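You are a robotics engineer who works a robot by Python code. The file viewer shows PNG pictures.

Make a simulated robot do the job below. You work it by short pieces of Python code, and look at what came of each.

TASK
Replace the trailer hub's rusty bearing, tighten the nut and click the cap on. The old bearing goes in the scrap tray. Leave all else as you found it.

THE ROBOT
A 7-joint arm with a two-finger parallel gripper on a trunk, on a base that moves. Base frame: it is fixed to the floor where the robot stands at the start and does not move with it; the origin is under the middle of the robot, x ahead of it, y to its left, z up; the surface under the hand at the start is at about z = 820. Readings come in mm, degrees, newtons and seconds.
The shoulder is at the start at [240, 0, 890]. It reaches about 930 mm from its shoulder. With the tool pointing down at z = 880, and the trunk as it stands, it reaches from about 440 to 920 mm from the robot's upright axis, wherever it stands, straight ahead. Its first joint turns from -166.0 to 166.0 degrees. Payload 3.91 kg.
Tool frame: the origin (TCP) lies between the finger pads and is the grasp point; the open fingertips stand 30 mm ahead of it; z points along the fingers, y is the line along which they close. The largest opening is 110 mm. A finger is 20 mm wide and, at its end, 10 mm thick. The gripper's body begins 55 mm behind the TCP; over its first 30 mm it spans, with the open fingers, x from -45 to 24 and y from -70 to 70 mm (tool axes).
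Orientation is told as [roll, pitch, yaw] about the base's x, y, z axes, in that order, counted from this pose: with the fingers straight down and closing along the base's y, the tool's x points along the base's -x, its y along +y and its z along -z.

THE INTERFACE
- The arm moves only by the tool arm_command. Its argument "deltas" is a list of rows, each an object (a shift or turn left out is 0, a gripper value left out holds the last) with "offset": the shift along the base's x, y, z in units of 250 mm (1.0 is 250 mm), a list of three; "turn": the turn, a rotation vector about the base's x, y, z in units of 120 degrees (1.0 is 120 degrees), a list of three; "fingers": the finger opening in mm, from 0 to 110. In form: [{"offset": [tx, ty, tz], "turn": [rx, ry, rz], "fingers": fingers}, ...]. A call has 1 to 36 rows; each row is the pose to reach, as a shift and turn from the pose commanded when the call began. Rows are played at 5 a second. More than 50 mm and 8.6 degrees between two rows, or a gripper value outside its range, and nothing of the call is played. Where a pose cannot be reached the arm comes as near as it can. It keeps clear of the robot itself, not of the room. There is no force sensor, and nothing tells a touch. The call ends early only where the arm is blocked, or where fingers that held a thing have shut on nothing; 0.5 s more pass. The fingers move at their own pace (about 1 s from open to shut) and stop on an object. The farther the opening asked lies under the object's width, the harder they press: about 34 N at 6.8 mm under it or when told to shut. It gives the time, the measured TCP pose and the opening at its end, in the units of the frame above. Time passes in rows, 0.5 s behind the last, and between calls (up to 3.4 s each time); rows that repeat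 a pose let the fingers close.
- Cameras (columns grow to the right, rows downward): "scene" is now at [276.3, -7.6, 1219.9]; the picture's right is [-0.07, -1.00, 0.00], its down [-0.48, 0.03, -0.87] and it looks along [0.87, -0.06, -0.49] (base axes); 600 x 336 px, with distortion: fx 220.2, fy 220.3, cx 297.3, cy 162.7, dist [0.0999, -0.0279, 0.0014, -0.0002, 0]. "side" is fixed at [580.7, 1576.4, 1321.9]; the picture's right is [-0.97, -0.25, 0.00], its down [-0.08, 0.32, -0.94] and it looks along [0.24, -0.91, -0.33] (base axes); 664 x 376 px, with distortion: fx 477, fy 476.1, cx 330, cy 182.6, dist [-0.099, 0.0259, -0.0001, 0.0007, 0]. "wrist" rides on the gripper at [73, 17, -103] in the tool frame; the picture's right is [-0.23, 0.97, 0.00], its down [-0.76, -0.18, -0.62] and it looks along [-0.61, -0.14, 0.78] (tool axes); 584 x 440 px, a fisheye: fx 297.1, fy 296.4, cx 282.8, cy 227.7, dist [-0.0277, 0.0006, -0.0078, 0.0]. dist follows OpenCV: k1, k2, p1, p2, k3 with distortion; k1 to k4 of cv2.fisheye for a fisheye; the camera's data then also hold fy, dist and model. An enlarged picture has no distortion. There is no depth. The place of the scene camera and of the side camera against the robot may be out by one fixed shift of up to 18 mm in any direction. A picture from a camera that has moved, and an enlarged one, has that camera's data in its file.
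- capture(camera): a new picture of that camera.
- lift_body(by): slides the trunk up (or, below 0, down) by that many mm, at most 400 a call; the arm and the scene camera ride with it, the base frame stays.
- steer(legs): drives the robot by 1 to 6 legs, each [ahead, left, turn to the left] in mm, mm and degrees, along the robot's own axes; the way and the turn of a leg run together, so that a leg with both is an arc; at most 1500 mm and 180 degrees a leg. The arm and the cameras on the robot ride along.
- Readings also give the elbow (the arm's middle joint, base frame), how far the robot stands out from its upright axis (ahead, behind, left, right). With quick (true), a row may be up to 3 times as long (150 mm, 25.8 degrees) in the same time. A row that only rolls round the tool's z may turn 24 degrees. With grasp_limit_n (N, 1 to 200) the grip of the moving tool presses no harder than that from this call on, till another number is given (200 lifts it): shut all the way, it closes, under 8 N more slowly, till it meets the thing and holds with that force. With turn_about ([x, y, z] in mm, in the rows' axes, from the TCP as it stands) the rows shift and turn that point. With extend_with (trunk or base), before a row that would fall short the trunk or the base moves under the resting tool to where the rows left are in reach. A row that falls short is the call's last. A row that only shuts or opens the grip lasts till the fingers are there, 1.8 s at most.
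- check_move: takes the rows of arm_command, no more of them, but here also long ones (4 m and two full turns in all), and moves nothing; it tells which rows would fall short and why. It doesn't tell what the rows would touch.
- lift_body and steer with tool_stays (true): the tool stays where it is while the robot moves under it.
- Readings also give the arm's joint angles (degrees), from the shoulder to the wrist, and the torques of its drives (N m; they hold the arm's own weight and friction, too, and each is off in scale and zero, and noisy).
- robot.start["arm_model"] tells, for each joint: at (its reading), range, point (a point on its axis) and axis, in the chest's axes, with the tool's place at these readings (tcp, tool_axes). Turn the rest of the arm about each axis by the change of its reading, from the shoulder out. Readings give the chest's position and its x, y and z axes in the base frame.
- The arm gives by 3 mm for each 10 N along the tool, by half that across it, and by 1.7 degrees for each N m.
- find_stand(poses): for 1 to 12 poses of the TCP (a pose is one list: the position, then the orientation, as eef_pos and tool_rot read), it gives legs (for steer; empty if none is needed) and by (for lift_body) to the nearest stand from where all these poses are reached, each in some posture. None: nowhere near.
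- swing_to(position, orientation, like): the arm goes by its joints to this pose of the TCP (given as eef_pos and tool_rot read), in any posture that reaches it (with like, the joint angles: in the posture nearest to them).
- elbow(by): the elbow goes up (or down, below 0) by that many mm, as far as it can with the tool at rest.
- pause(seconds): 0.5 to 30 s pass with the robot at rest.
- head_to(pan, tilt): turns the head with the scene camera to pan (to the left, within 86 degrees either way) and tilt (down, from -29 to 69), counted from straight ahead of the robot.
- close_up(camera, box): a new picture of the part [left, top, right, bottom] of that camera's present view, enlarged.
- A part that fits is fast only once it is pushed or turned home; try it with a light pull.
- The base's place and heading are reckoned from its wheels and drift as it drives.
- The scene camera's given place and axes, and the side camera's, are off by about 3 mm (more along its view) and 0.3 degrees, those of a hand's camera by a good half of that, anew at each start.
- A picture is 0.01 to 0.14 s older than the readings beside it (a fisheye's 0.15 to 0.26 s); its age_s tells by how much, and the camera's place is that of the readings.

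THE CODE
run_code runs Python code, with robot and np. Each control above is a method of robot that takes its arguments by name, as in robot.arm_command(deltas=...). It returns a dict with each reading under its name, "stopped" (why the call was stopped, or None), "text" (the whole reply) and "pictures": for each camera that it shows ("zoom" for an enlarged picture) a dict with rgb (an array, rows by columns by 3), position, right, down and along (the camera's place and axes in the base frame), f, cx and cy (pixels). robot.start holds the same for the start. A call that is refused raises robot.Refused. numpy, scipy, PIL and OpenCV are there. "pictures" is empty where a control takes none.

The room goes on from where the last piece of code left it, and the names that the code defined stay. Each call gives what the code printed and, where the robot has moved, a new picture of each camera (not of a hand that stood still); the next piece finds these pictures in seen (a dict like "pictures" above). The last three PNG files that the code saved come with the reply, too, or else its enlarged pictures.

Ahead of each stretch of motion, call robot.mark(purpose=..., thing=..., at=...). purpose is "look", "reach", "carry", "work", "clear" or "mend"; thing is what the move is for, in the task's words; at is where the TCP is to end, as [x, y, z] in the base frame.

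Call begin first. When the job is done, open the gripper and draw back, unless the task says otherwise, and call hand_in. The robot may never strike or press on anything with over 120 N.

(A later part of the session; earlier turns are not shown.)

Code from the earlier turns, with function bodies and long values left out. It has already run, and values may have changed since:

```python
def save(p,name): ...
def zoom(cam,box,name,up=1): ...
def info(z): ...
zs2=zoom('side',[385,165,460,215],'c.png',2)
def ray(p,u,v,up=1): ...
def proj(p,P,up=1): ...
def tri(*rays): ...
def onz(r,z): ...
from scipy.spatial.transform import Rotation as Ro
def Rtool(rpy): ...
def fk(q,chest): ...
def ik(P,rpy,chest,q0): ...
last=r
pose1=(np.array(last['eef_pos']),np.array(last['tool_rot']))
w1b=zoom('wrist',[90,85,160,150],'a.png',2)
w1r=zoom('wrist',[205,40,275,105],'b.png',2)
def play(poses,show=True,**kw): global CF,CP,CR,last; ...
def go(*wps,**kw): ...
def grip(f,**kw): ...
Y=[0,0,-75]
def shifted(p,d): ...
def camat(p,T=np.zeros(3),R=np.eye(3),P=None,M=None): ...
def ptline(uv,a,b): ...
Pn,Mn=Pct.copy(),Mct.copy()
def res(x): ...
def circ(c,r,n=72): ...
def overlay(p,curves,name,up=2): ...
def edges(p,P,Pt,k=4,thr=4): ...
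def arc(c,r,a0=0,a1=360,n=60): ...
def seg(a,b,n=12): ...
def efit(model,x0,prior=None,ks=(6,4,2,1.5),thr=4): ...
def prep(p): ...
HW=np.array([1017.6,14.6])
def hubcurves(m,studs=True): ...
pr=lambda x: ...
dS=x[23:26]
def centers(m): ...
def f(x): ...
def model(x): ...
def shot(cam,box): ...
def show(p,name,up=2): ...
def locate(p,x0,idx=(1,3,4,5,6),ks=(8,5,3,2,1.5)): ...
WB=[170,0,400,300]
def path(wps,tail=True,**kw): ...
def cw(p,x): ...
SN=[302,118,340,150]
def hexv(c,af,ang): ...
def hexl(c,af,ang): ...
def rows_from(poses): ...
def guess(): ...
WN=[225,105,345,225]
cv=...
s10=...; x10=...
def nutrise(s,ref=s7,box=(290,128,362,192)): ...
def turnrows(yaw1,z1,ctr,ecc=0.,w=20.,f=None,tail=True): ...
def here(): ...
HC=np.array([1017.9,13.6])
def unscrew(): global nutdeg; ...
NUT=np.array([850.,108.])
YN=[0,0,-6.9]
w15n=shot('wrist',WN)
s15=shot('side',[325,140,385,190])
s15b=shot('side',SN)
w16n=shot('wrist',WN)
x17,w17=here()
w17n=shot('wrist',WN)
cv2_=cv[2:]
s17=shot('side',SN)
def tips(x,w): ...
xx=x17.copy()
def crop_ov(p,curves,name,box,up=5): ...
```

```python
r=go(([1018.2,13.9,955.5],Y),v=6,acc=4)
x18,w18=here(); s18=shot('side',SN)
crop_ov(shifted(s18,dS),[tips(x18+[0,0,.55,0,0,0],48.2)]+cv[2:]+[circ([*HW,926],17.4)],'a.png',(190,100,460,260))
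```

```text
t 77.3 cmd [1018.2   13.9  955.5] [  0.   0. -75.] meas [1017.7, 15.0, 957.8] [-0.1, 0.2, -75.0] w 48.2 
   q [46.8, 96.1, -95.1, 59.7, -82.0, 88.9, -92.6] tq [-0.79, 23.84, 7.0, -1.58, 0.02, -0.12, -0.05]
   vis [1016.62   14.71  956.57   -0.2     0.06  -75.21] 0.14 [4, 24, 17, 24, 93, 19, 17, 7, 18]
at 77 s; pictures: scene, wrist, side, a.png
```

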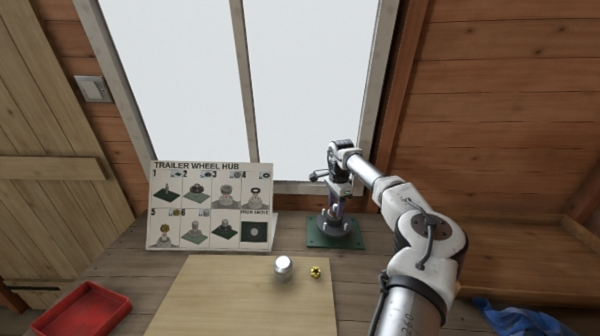

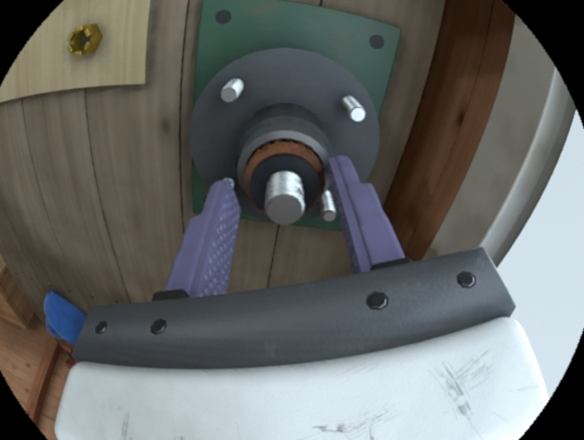

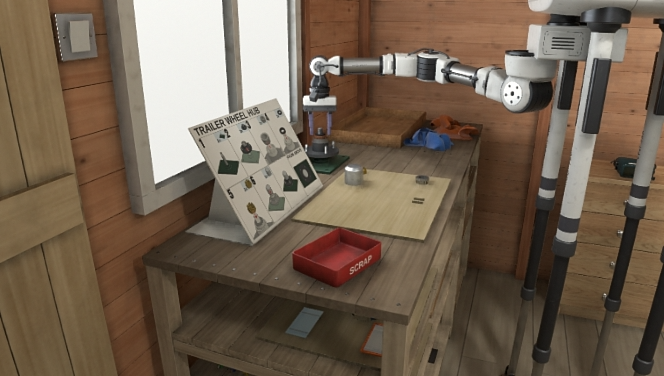

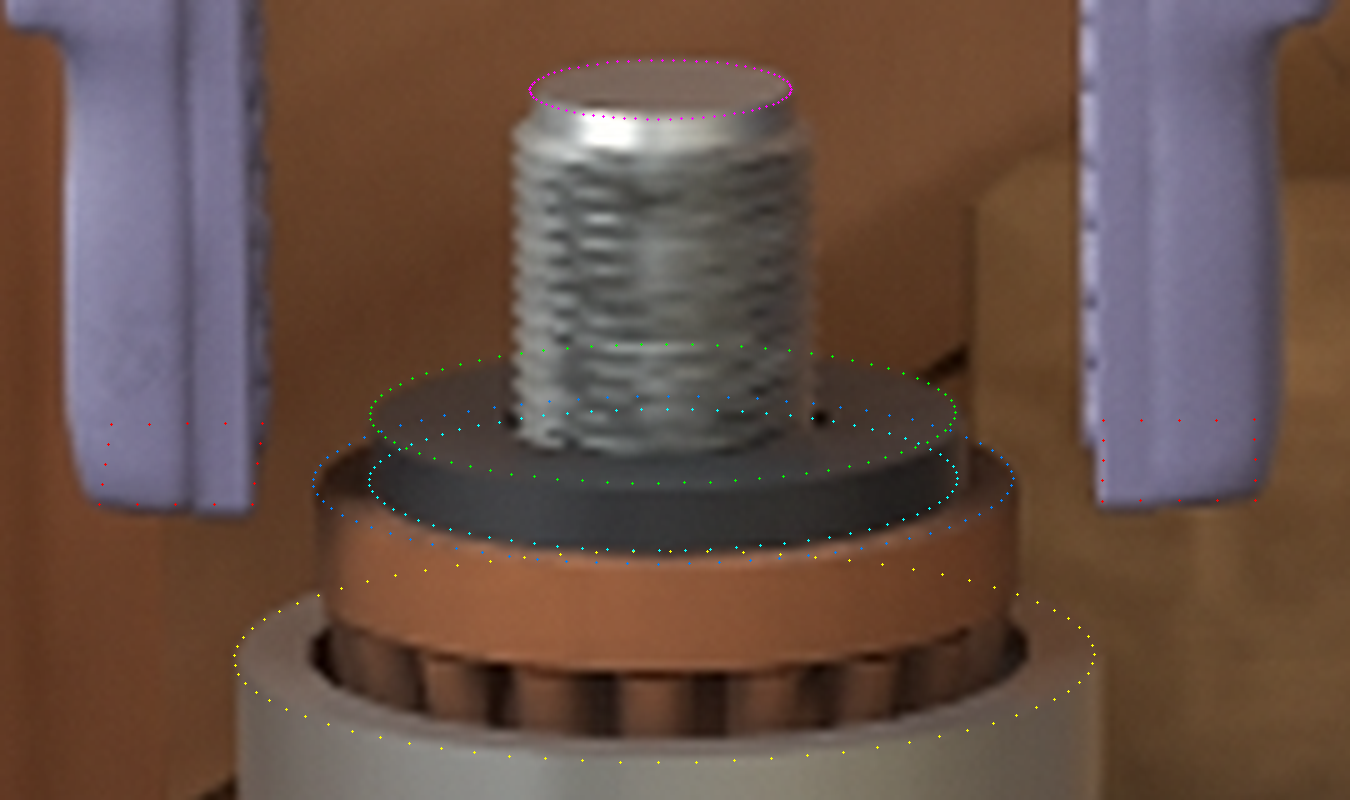

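```python
r=grip(0)
x19,w19=here(); s19=shot('side',SN); w19n=shot('wrist',WN)
crop_ov(shifted(s19,dS),[tips(x19+[0,0,.55,0,0,0],last['width'])],'a.png',(190,100,460,260))
overlay(cw(w19n,x19),cv[2:],'b.png')
# rests and new bearing, from the first wrist view at this stand and the side camera
def recal(p):
    W=np.array([p['right'],p['down'],p['along']]).T; U,_,Vt=np.linalg.svd(W@Mn.T); R=U@Vt; T=np.array(p['position'])-R@Pn
    return T,R
T,R=recal(w1r); T=(T+pose1[0])/2
A=camat(w1r,T,R); B=camat(w1b,T,R)
for (u,v),(a,b) in zip([(473,499),(552,893),(757,459),(821,857)],[(691,504),(530,487),(667,550),(503,532)]):
    print(tri(ray(A,u,v,2),ray(shifted(zs2,dS),a,b,2)),onz(ray(A,u,v,2),836))
print(tri(ray(B,640,675,2),ray(shifted(zs2,dS),659,185,2)))
```

```text
t 78.5 cmd [1018.2   13.9  955.5] [  0.   0. -75.] meas [1017.7, 15.0, 958.2] [-0.1, 0.2, -75.0] w 33.7 
   q [46.8, 96.1, -95.1, 59.7, -82.0, 89.0, -92.6] tq [-0.16, 24.34, 6.87, -1.36, 0.11, -0.03, -0.01]
   vis [1017.49   14.14  956.37   -0.24    0.05  -75.21] 0.12 [20, 24, 10, 24, 90, 16, 17, 10, 8]
(array([635.3 , 306.39, 837.16]), [1.1, 1.1]) [636.51 306.18 836.  ]
(array([664.99, 302.53, 836.2 ]), [1.0, 1.0]) [666.   302.47 836.  ]
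(array([637.99, 330.02, 836.89]), [1.2, 1.2]) [639.27 329.92 836.  ]
(array([667.74, 326.36, 836.07]), [1.0, 1.0]) [668.76 326.35 836.  ]
(array([652.81, 155.45, 848.09]), [0.7, 0.7])
at 79 s; pictures: scene, wrist, side, a.png, b.png
```

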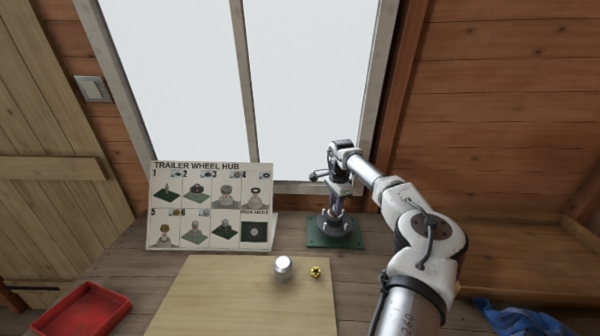

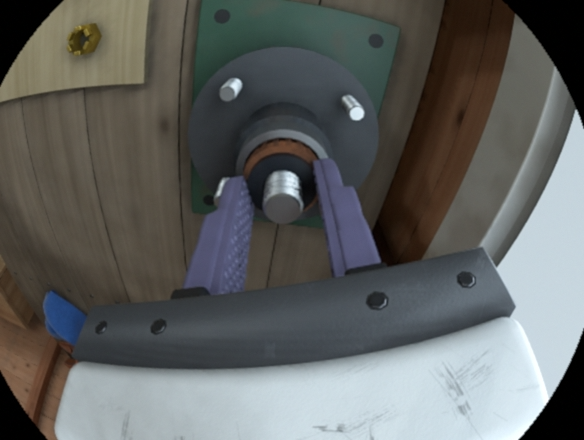

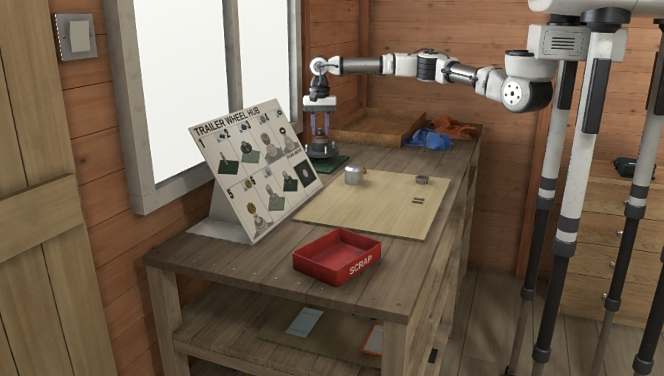

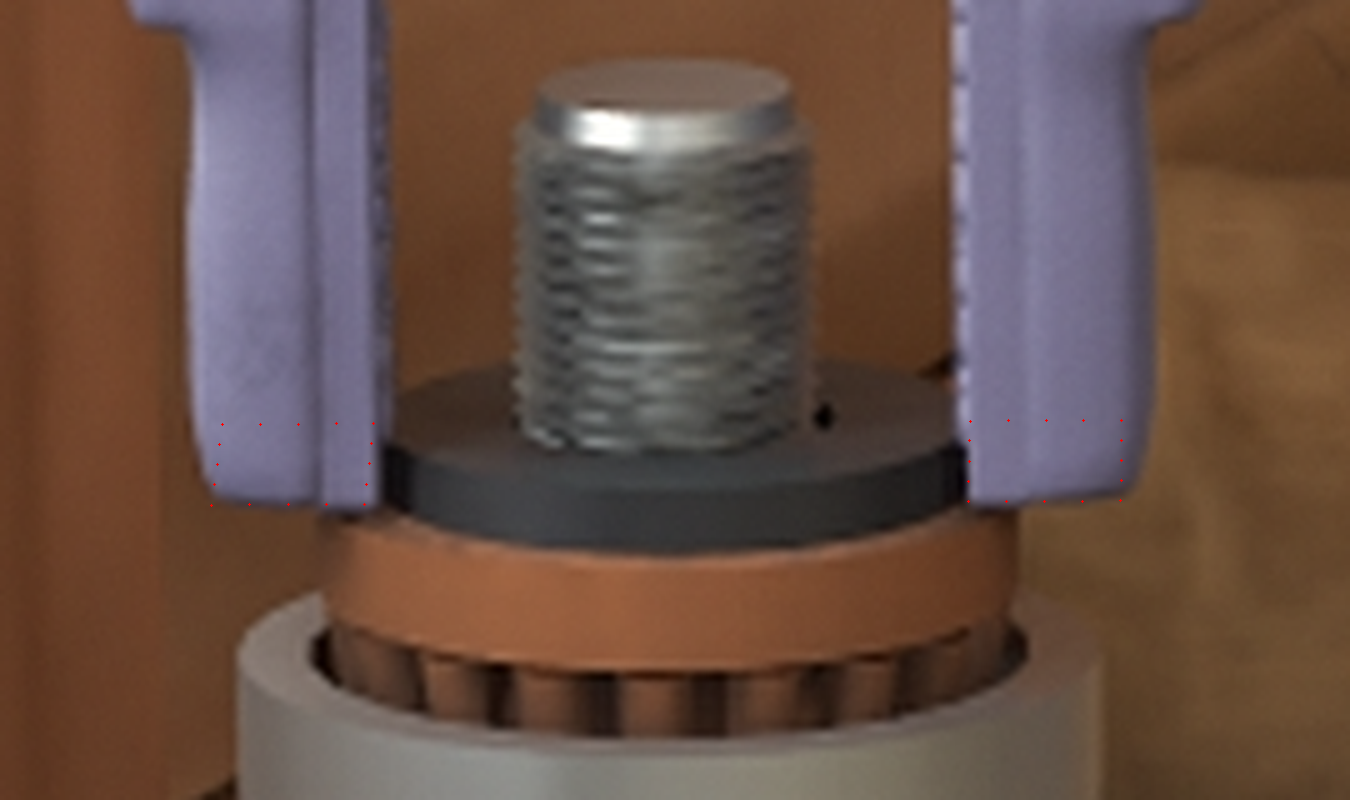

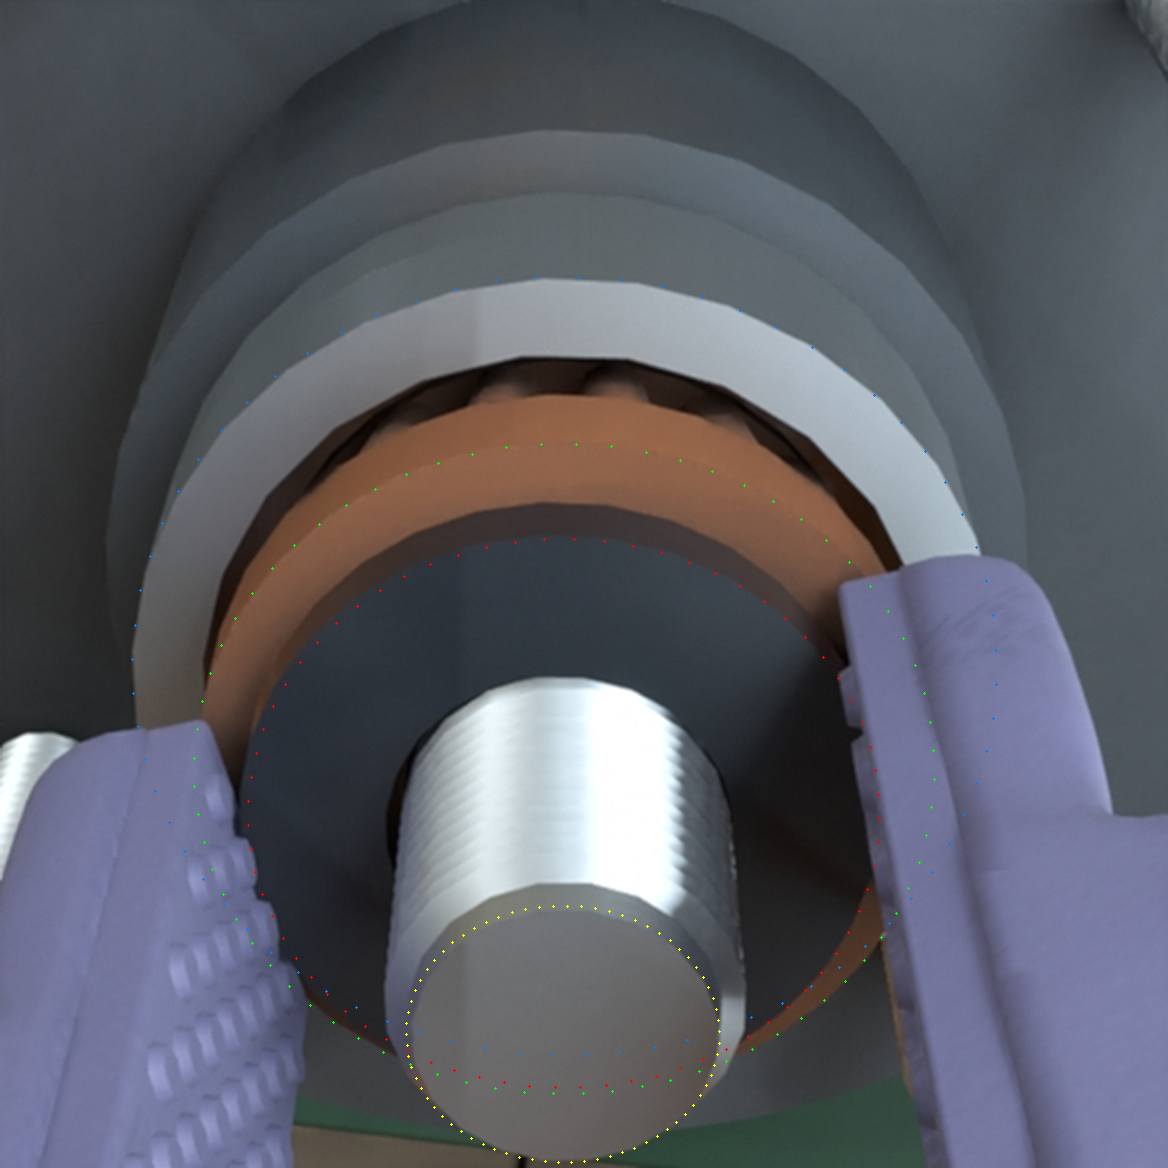

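```python
RAIL=np.array([652.5,315.5])
robot.mark(purpose='carry',thing='washer',at=[*RAIL,866])
r=go(([1018.3,14.6,984],Y),v=7,acc=3,tail=False)
w20n=shot('wrist',WN); s20=shot('side',SN); show(s20,'c.png',1)
if last['width']>31:
    r=go(([1018.3,14.6,1000],Y),([840,160,1000],Y),([*RAIL,930],Y),([*RAIL,876],Y),v=40,acc=10,blend=30)
w21n=shot('wrist',WN); show(w21n,'a.png'); SR=[398,182,438,214]; s21=shot('side',SR); show(s21,'b.png')
```

```text
t 80.3 cmd [1018.3   14.6  984. ] [  0.   0. -75.] meas [1018.0, 14.6, 983.5] [-0.1, 0.2, -75.0] w 33.7 
   q [46.4, 98.1, -94.0, 58.6, -80.8, 91.1, -93.1] tq [0.0, 24.68, 7.17, -1.87, 0.16, 0.0, -0.03]
t 84.2 cmd [652.5 315.5 876. ] [  0.   0. -75.] meas [651.6, 315.6, 875.7] [-0.2, 0.2, -75.0] w 33.7 
   q [48.1, 99.6, -103.2, 144.3, -94.8, 74.4, -9.4] tq [0.23, 13.33, 6.3, 0.51, -0.01, -0.18, -0.03]
at 84 s; pictures: scene, wrist, side, c.png, a.png, b.png
```

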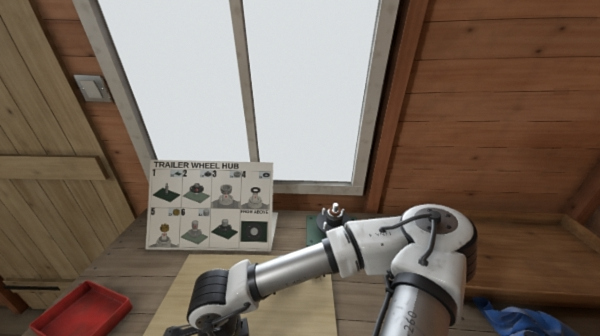

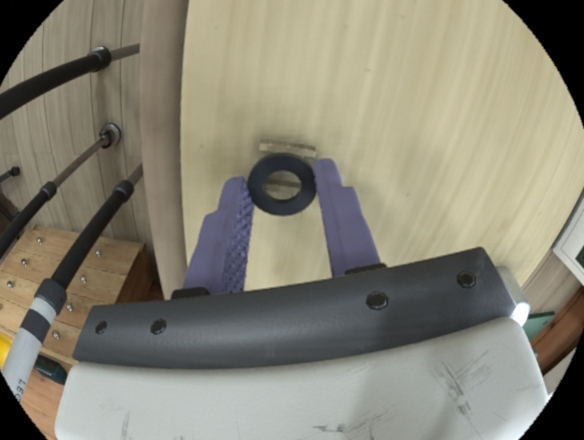

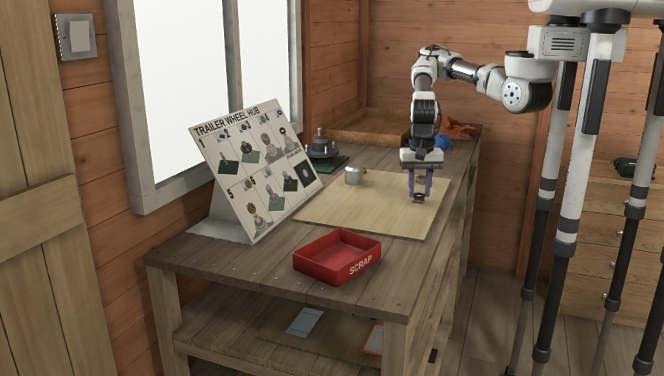

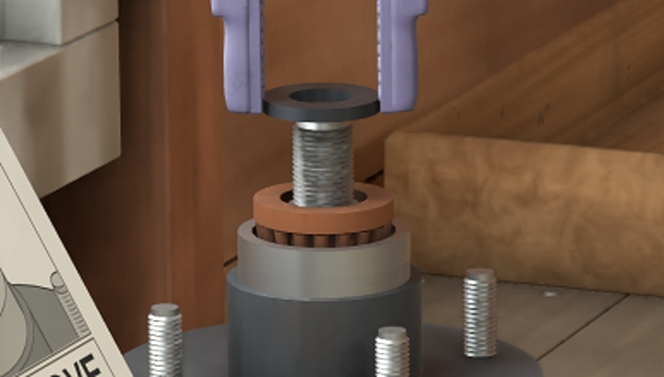

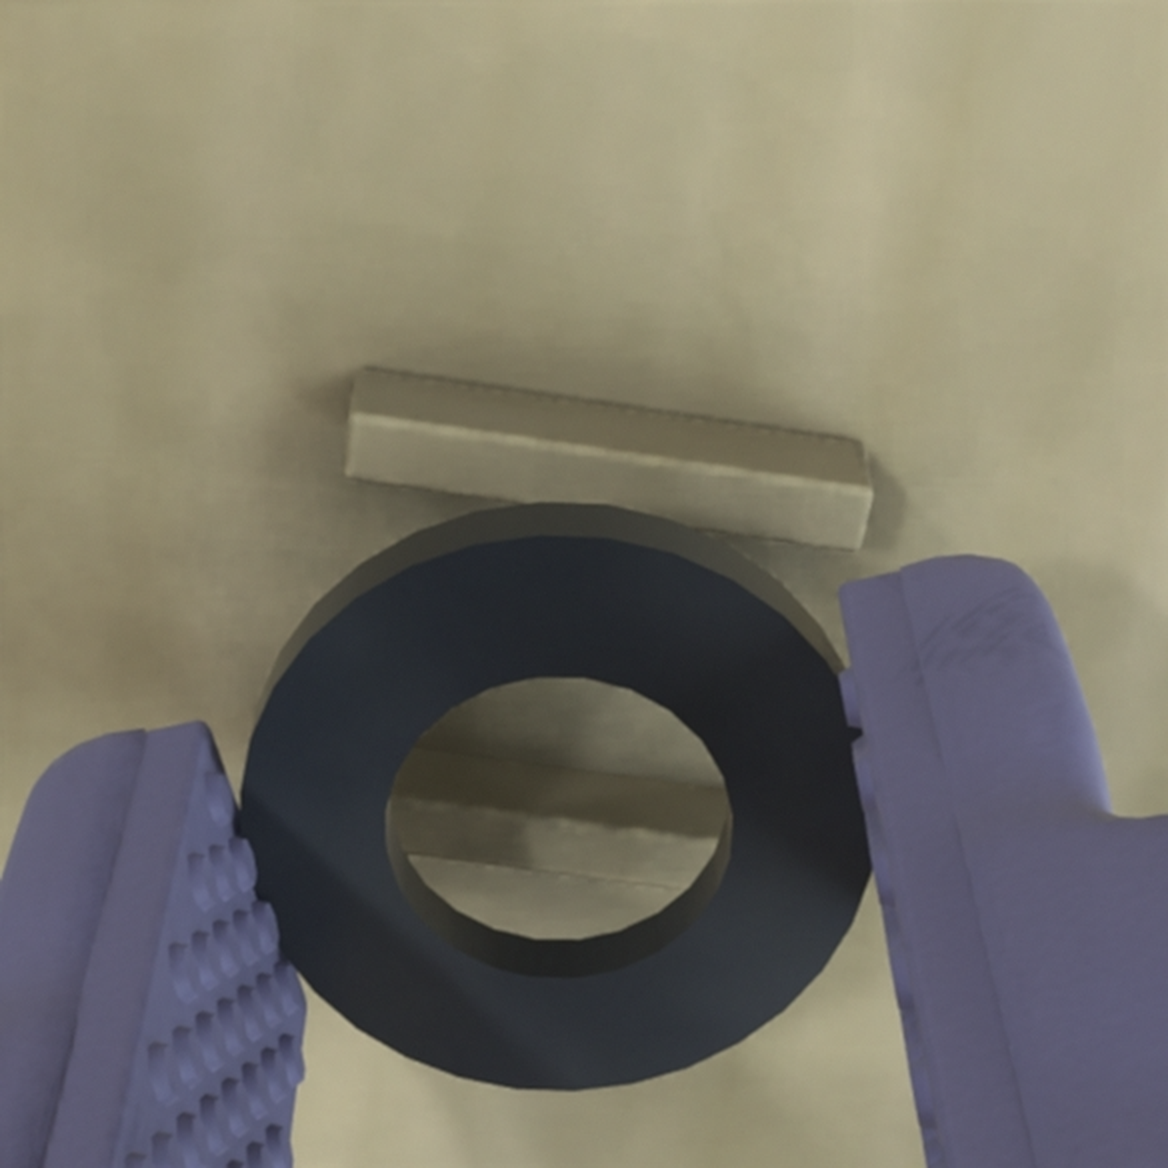

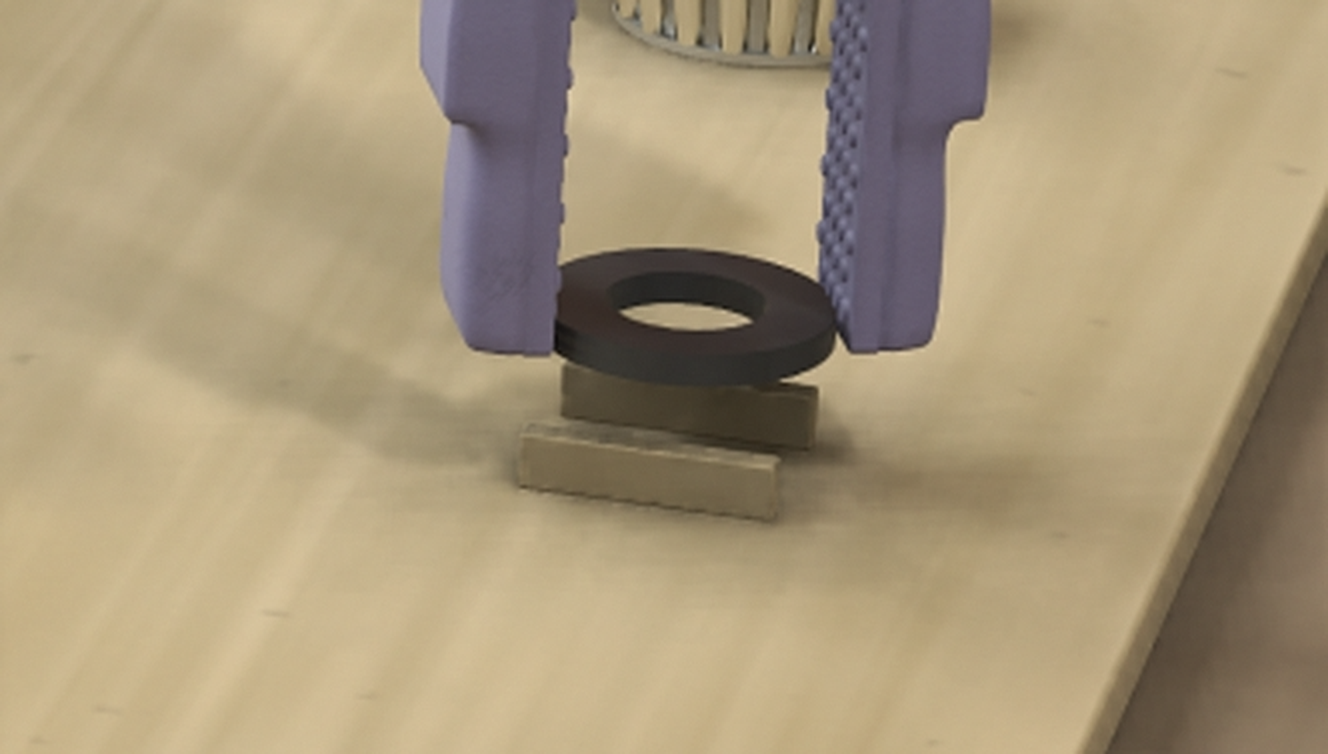

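```python
def ringfit(p,c0,ro,ri,th=None,free_r=False,arcs=((0,360),),ks=(8,5,3,2,1.5),thr=2):
    """top-face circles of a ring, in the tool frame"""
    A=camat(p)
    def model(x):
        o=[(A,arc(x[:3],x[3],a,b,40)) for a,b in arcs]+[(A,arc(x[:3],x[4],n=60))]
        return o
    x0=np.r_[c0,ro,ri]
    pr=(lambda x:np.r_[(x[2]-c0[2])*30]) if free_r else (lambda x:np.r_[(x[3]-ro)*100,(x[4]-ri)*100])
    return efit(model,x0,pr,ks=ks,thr=thr)
wt=Rtool(x19[3:]).T@(np.array([*HW,929.8])-x19[:3]); print(wt)
wash,e,n=ringfit(w21n,wt,17.4,9.6,free_r=True); print(wash,e,n)
xg=np.r_[651.8,315.8,877,-0.2,0.1,-75]; A=cw(w21n,xg); Sd=shifted(s21,dS)
for z in (835,836,837):
    P=np.array([onz(ray(A,u,v,2),z) for u,v in [(351,413),(872,487),(859,550),(345,476)]]); print(z,P.mean(0),np.linalg.norm(P[0]-P[1]),np.linalg.norm(P[1]-P[2]),onz(ray(A,560,843,2),z))
xg2=xg.copy(); xg2[2]=876.3
Wc=xg2[:3]+Rtool(xg[3:])@wash[:3]; print(Wc,proj(Sd,Wc,2))
Rr=Ro.from_euler('z',-6.87,degrees=True).as_matrix()
print(proj(Sd,[np.r_[652.3,316,836]+Rr@[a,13.8,0] for a in (15,-15)],2))
```

```text
[ 0.39  0.34 26.57]
[ 0.35  0.04 26.57 17.51  9.55] 0.1481235911031581 [37, 60]
835 [653.98 329.92 835.  ] 29.5197338845438 3.8389363147982634 [652.01 306.29 835.  ]
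836 [653.95 330.35 836.  ] 29.311777679578928 3.8118923505724887 [651.99 306.89 836.  ]
837 [653.92 330.79 837.  ] 29.10382147461428 3.7848483863467806 [651.97 307.49 837.  ]
[651.64 316.17 849.74] [[666.78 303.76]]
[[503.06 434.24]
 [757.52 469.23]]
at 84 s; pictures: none, as the robot has not moved
```

```python
RAIL=np.array([653.2,317.0])
r=go(([*RAIL,865.3],Y),v=6,acc=4)
w22n=shot('wrist',WN); show(w22n,'a.png',1); s22=shot('side',SR); show(s22,'b.png')
print(ringfit(w22n,wash[:3],17.51,9.55))
```

```text
t 85.3 cmd [653.2 317.  865.3] [  0.   0. -75.] meas [652.0, 318.0, 867.4] [-0.1, 0.2, -75.0] w 33.7 
   q [47.1, 98.8, -105.0, 143.9, -96.7, 73.9, -8.6] tq [0.16, 12.82, 6.08, 0.88, 0.12, -0.24, -0.05]
(array([ 0.33,  0.03, 26.59, 17.51,  9.55]), 0.1725356398727946, [37, 58])
at 85 s; pictures: scene, wrist, side, a.png, b.png
```

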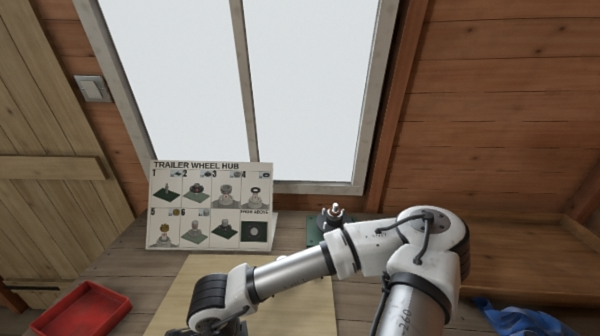

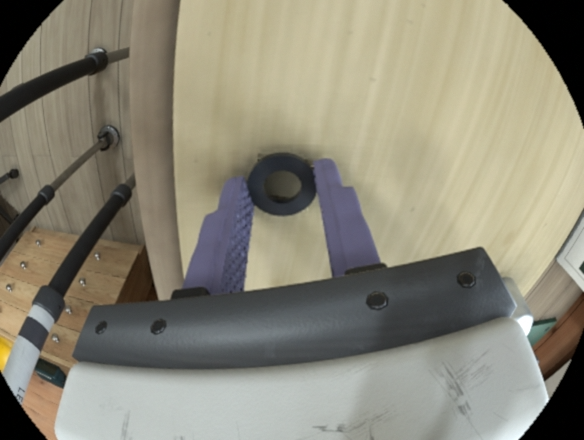

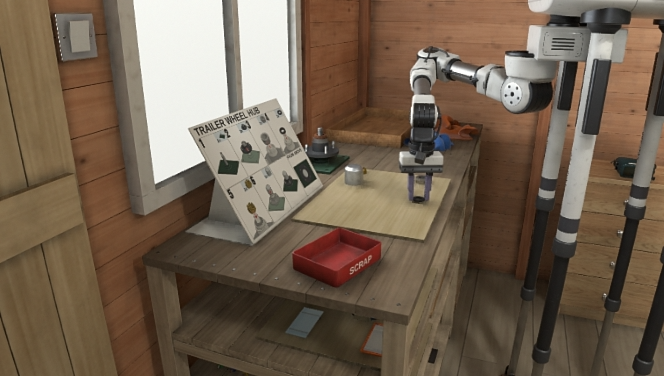

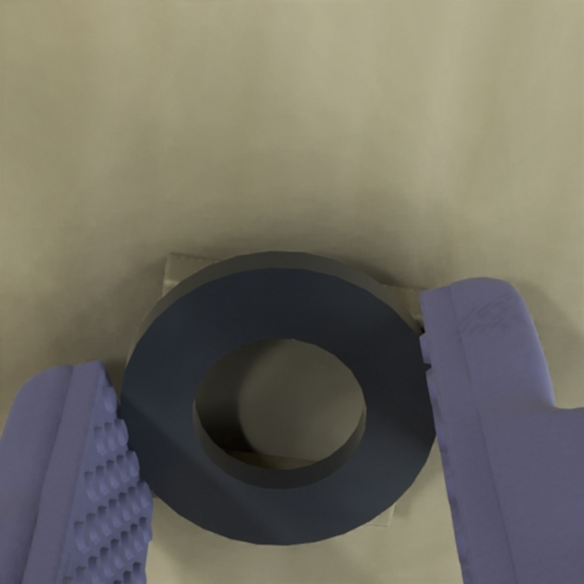

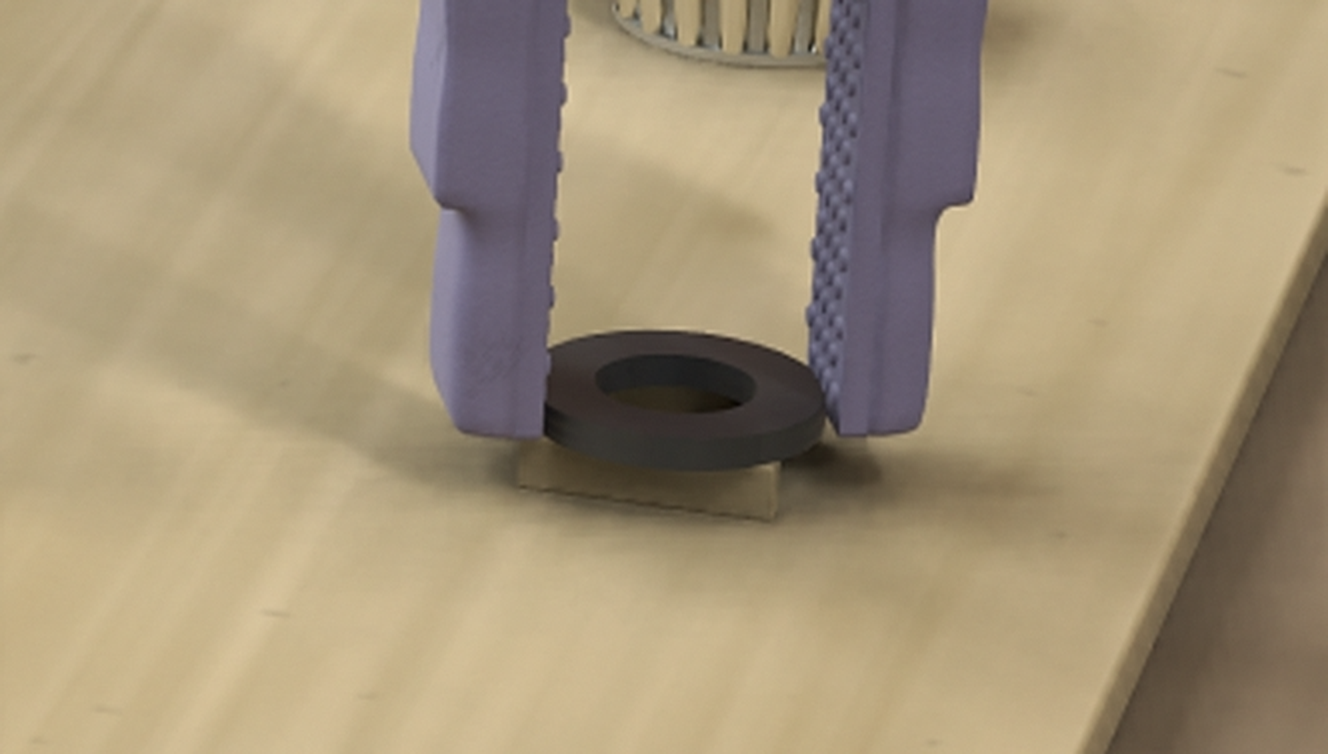

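```python
robot.mark(purpose='clear',thing='washer',at=[*RAIL,920])
r=grip(54); w23n=shot('wrist',WN); print(ringfit(w23n,wash[:3],17.51,9.55)); s23=shot('side',SR); show(s23,'c.png',1)
robot.mark(purpose='reach',thing='rusty bearing',at=[*HC,946.7])
r=go(([*RAIL,925],Y),([840,160,1000],Y),([1018.2,13.7,1012],Y),([1018.2,13.7,946.8],Y),v=40,acc=9,blend=25)
x24,w24=here(); s24=shot('side',SN); w24n=shot('wrist',WN)
crop_ov(shifted(s24,dS),[tips(x24+[0,0,.55,0,0,0],last['width'])],'a.png',(170,100,480,280),4)
overlay(cw(w24n,x24),cv[3:],'b.png')
```

```text
t 86.1 cmd [653.2 317.  865.3] [  0.   0. -75.] meas [651.8, 317.5, 866.1] [-0.1, 0.2, -75.0] w 54.2 
   q [47.1, 98.8, -105.1, 143.8, -96.9, 73.9, -8.6] tq [-0.07, 12.54, 6.25, 0.74, 0.12, -0.06, -0.03]
(array([ 0.3 , -0.01, 25.45, 17.51,  9.55]), 0.17390910531824694, [40, 59])
t 90.7 cmd [1018.2   13.7  946.8] [  0.   0. -75.] meas [1017.7, 15.4, 947.0] [-0.1, 0.2, -75.0] w 54.2 
   q [46.7, 95.7, -95.8, 59.6, -82.0, 88.0, -92.6] tq [-0.46, 24.32, 7.12, -1.29, 0.06, -0.06, 0.01]
   vis [1018.17   13.1   946.22   -0.13    0.03  -75.27] 0.14 [0, 24, 10, 24, 91, 16, 18, 6, 16]
at 91 s; pictures: scene, wrist, side, c.png, a.png, b.png
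```

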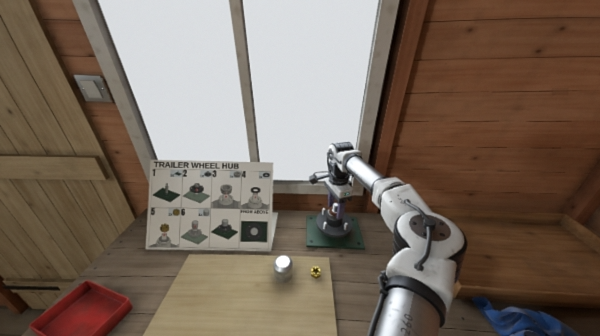

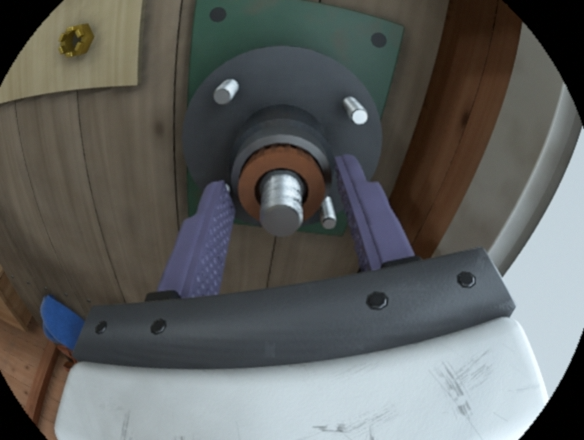

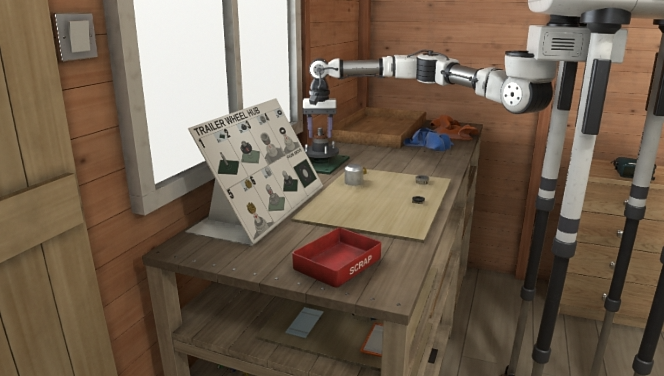

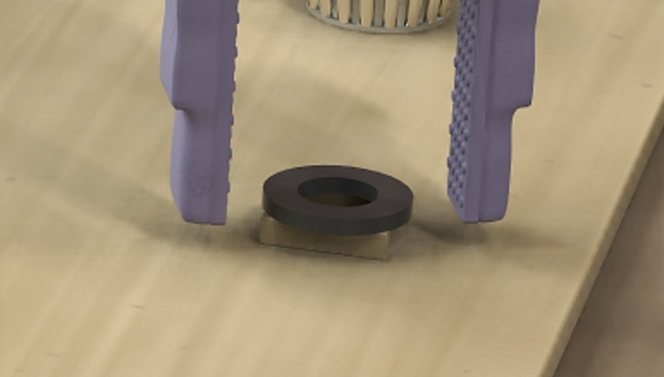

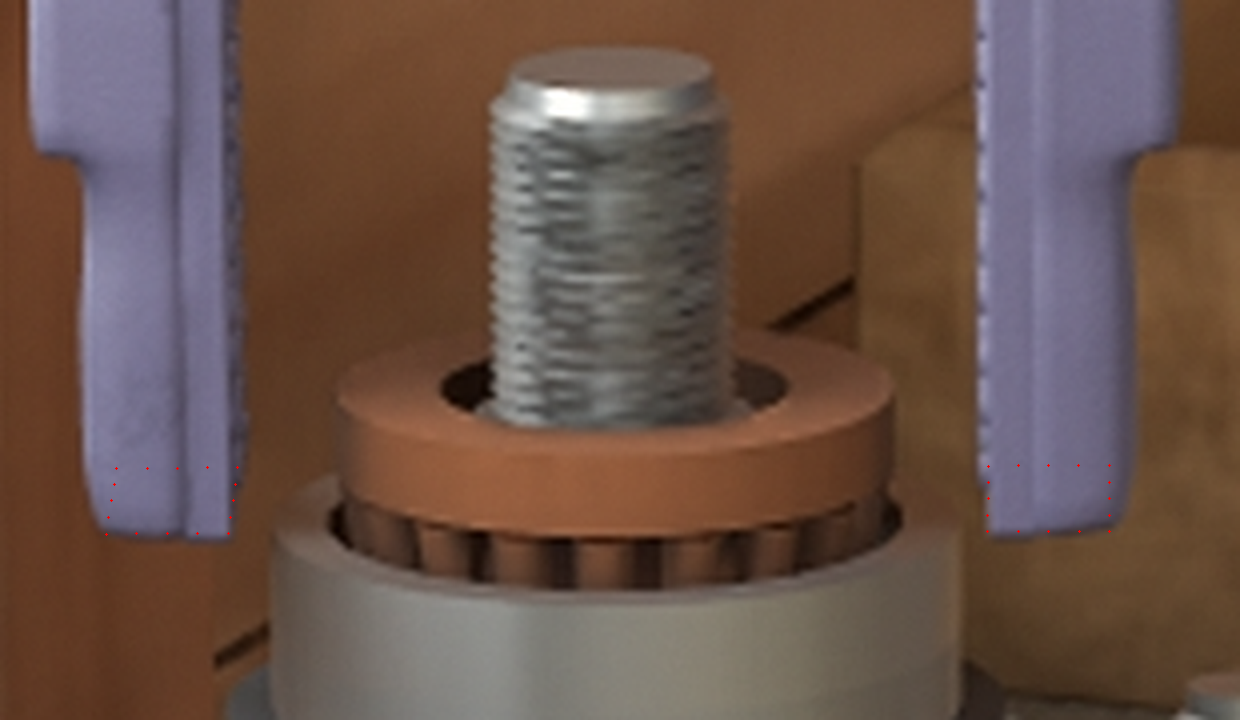

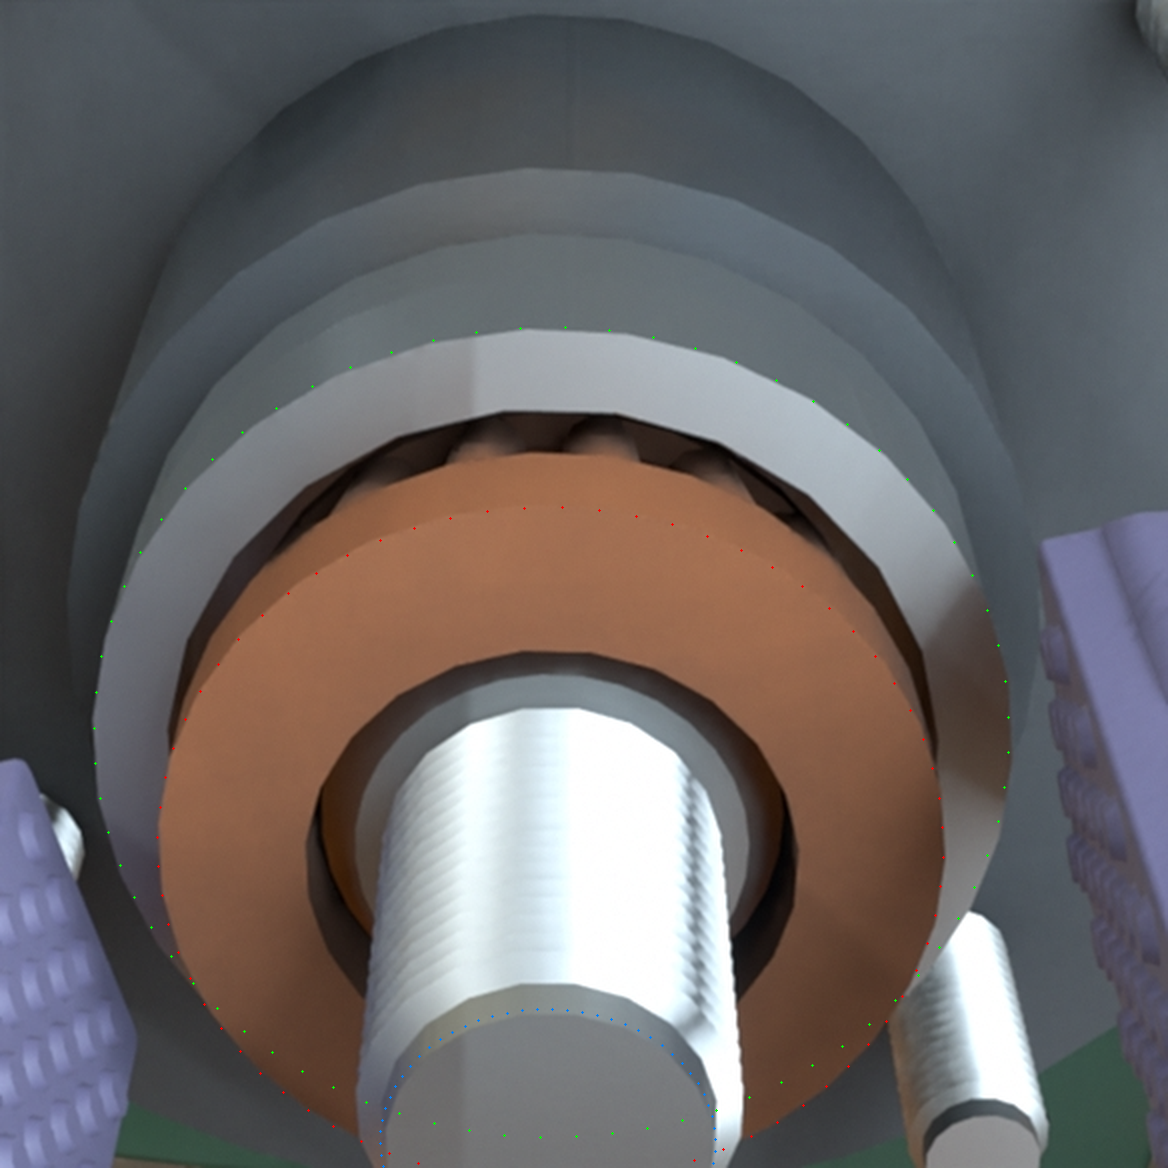

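```python
P=np.array([1017.9,14.5,947.2])
r=play([(P,np.array(Y,float),None),(P,np.array(Y,float),0)])
x25,w25=here(); w25n=shot('wrist',WN)
bt=Rtool(x25[3:]).T@(np.array([*HW,925.8])-x25[:3]); print(bt); ob,e,n=ringfit(w25n,bt,20.7,12.9,free_r=True,ks=(3,2,1.5)); print(ob,e,n)
if 38<last['width']<43:
    robot.mark(purpose='work',thing='rusty bearing',at=[1017.9,14.7,972])
    r=go(([1017.9,14.8,972],Y),v=6,acc=3,tail=False)
    x26,w26=here(); s26=shot('side',SN); show(s26,'a.png')
ps=path([([1017.9,14.8,1020],Y),([860,170,1015],Y),([790,420,985],Y),([784,683,945],Y),([784,683,872],Y)],v=42,acc=10,blend=35)
print(len(ps),robot.check_move(deltas=rows_from(ps))['text'])
st=shot('side',[285,220,390,292]); show(st,'b.png')
```

```text
t 92.0 cmd [1017.9   14.5  947.2] [  0.   0. -75.] meas [1016.1, 16.1, 946.1] [-0.1, 0.1, -75.0] w 39.8 
   q [46.9, 95.7, -95.8, 60.2, -82.0, 88.0, -92.3] tq [-0.03, 24.36, 6.88, -1.53, 0.13, 0.01, -0.06]
   vis [1017.16   15.41  946.1    -0.14   -0.01  -75.19] 0.13 [16, 24, 10, 24, 88, 15, 19, 0, 13]
[-0.9   0.27 20.3 ]
[-1.48 -0.06 20.3  20.72 12.99] 0.16960068329286015 [23, 45]
t 93.8 cmd [1017.9   14.8  972. ] [  0.   0. -75.] meas [1017.2, 14.4, 973.3] [-0.1, 0.2, -75.0] w 39.8 
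   q [46.7, 97.6, -94.7, 59.5, -80.9, 90.0, -92.8] tq [0.14, 25.36, 7.22, -1.36, 0.02, -0.04, 0.02]
   vis [1017.3    13.36  971.18   -0.15    0.01  -75.23] 0.11 [16, 24, 12, 24, 88, 18, 16, 0, 6]
26 every row is in reach
at 94 s; pictures: scene, wrist, side, a.png, b.png
```

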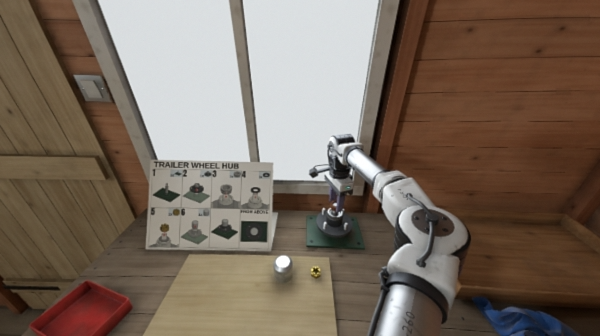

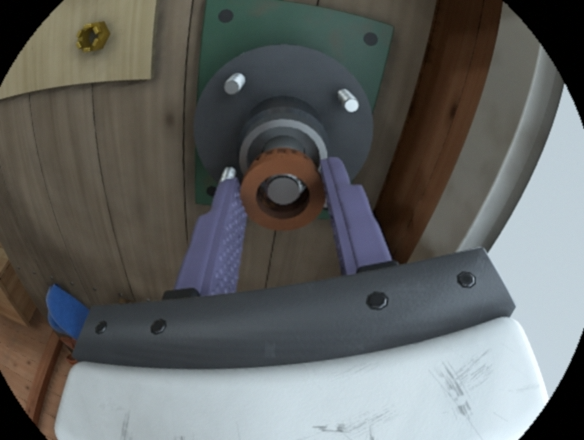

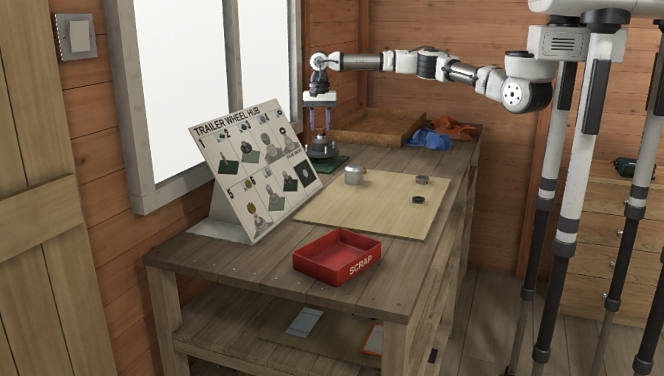

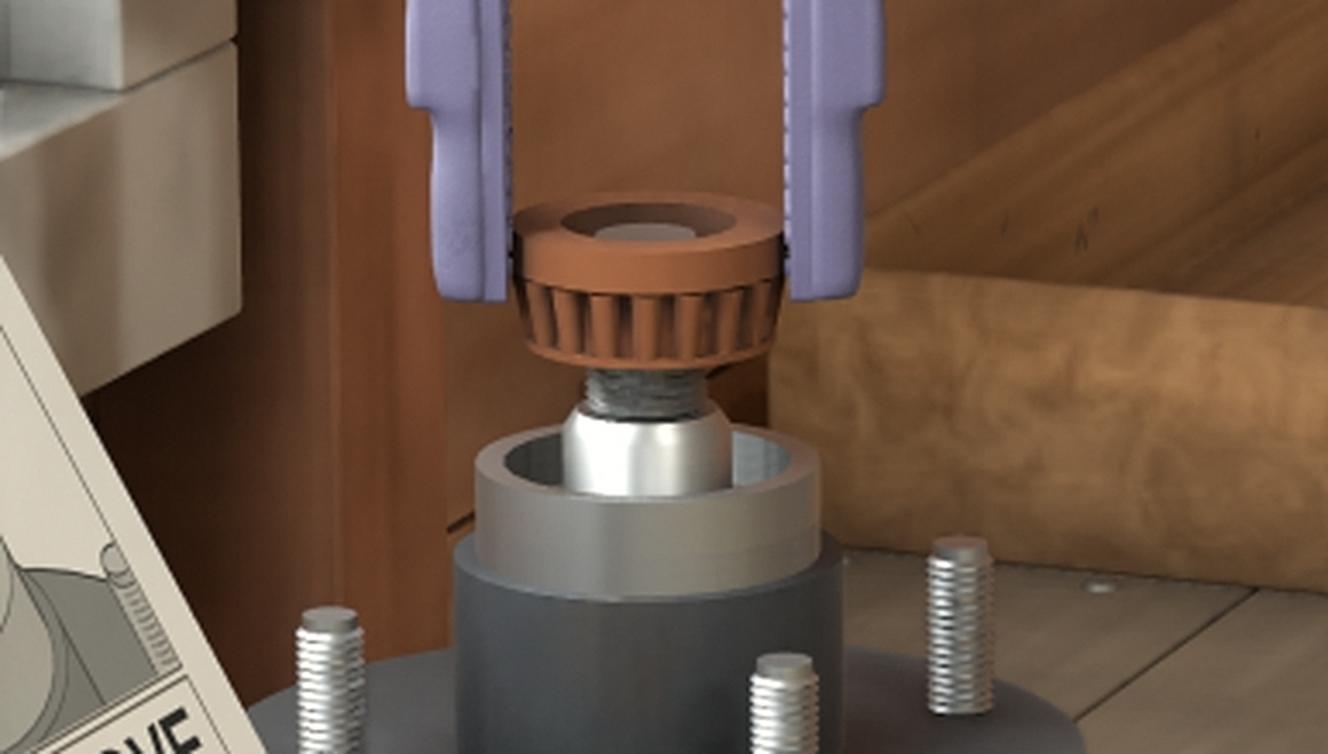

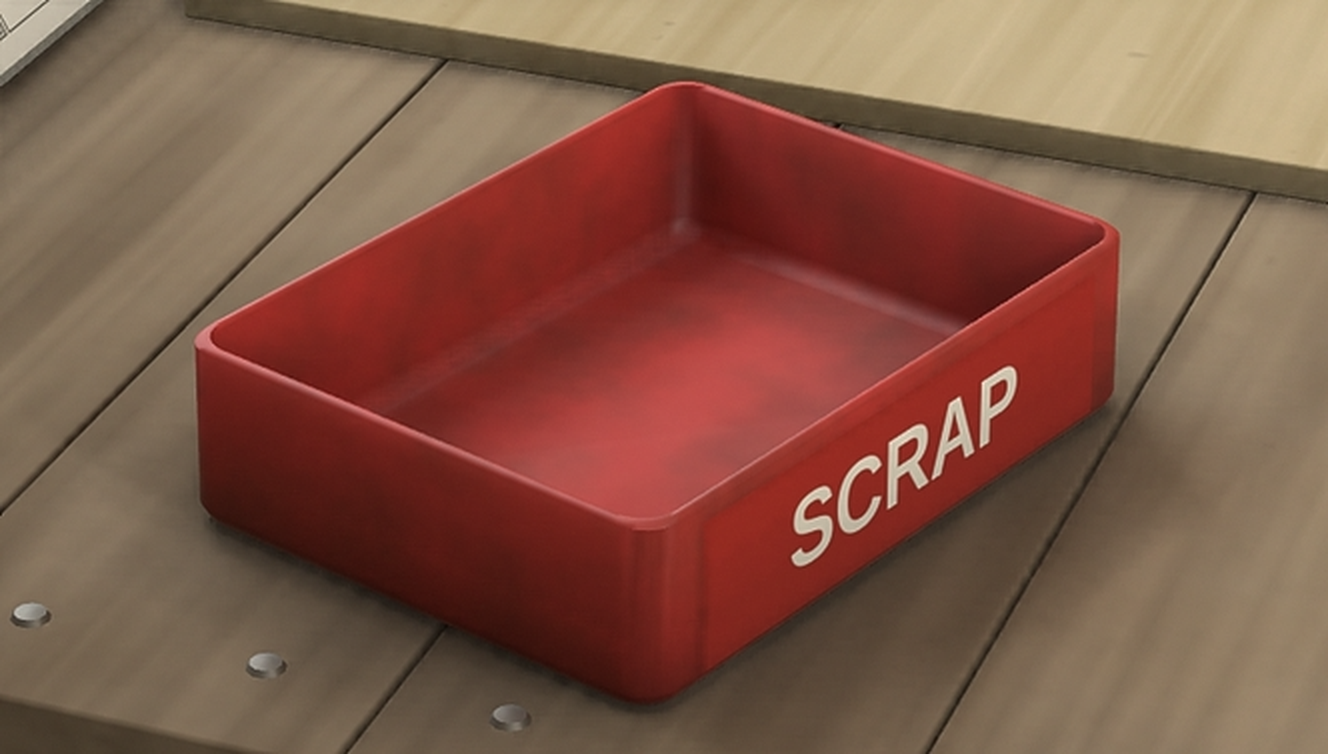

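```python
tc=np.mean([onz(ray(shifted(st,dS),u,v,2),860) for u,v in [(682,80),(1120,228),(650,530),(194,340)]],0); print(tc)
TR=np.array([783.,682.])
robot.mark(purpose='carry',thing='rusty bearing',at=[*TR,862])
r=go(([1017.9,14.8,1025],Y),([860,170,1015],Y),([790,420,985],Y),([*TR,945],Y),([*TR,862],Y),v=42,acc=9,blend=30)
w27=shot('wrist',WB); show(w27,'a.png',1); st2=shot('side',[285,220,390,292]); show(st2,'b.png')
```

```text
[787.04 695.06 860.  ]
t 99.5 cmd [783. 682. 862.] [  0.   0. -75.] meas [781.5, 683.6, 863.1] [0.0, 0.2, -75.0] w 39.7 
   q [-14.6, 93.5, -104.1, 74.0, -82.4, 77.3, -17.8] tq [0.3, 22.99, 8.0, -1.3, 0.1, -0.17, -0.04]
at 100 s; pictures: scene, wrist, side, a.png, b.png
```

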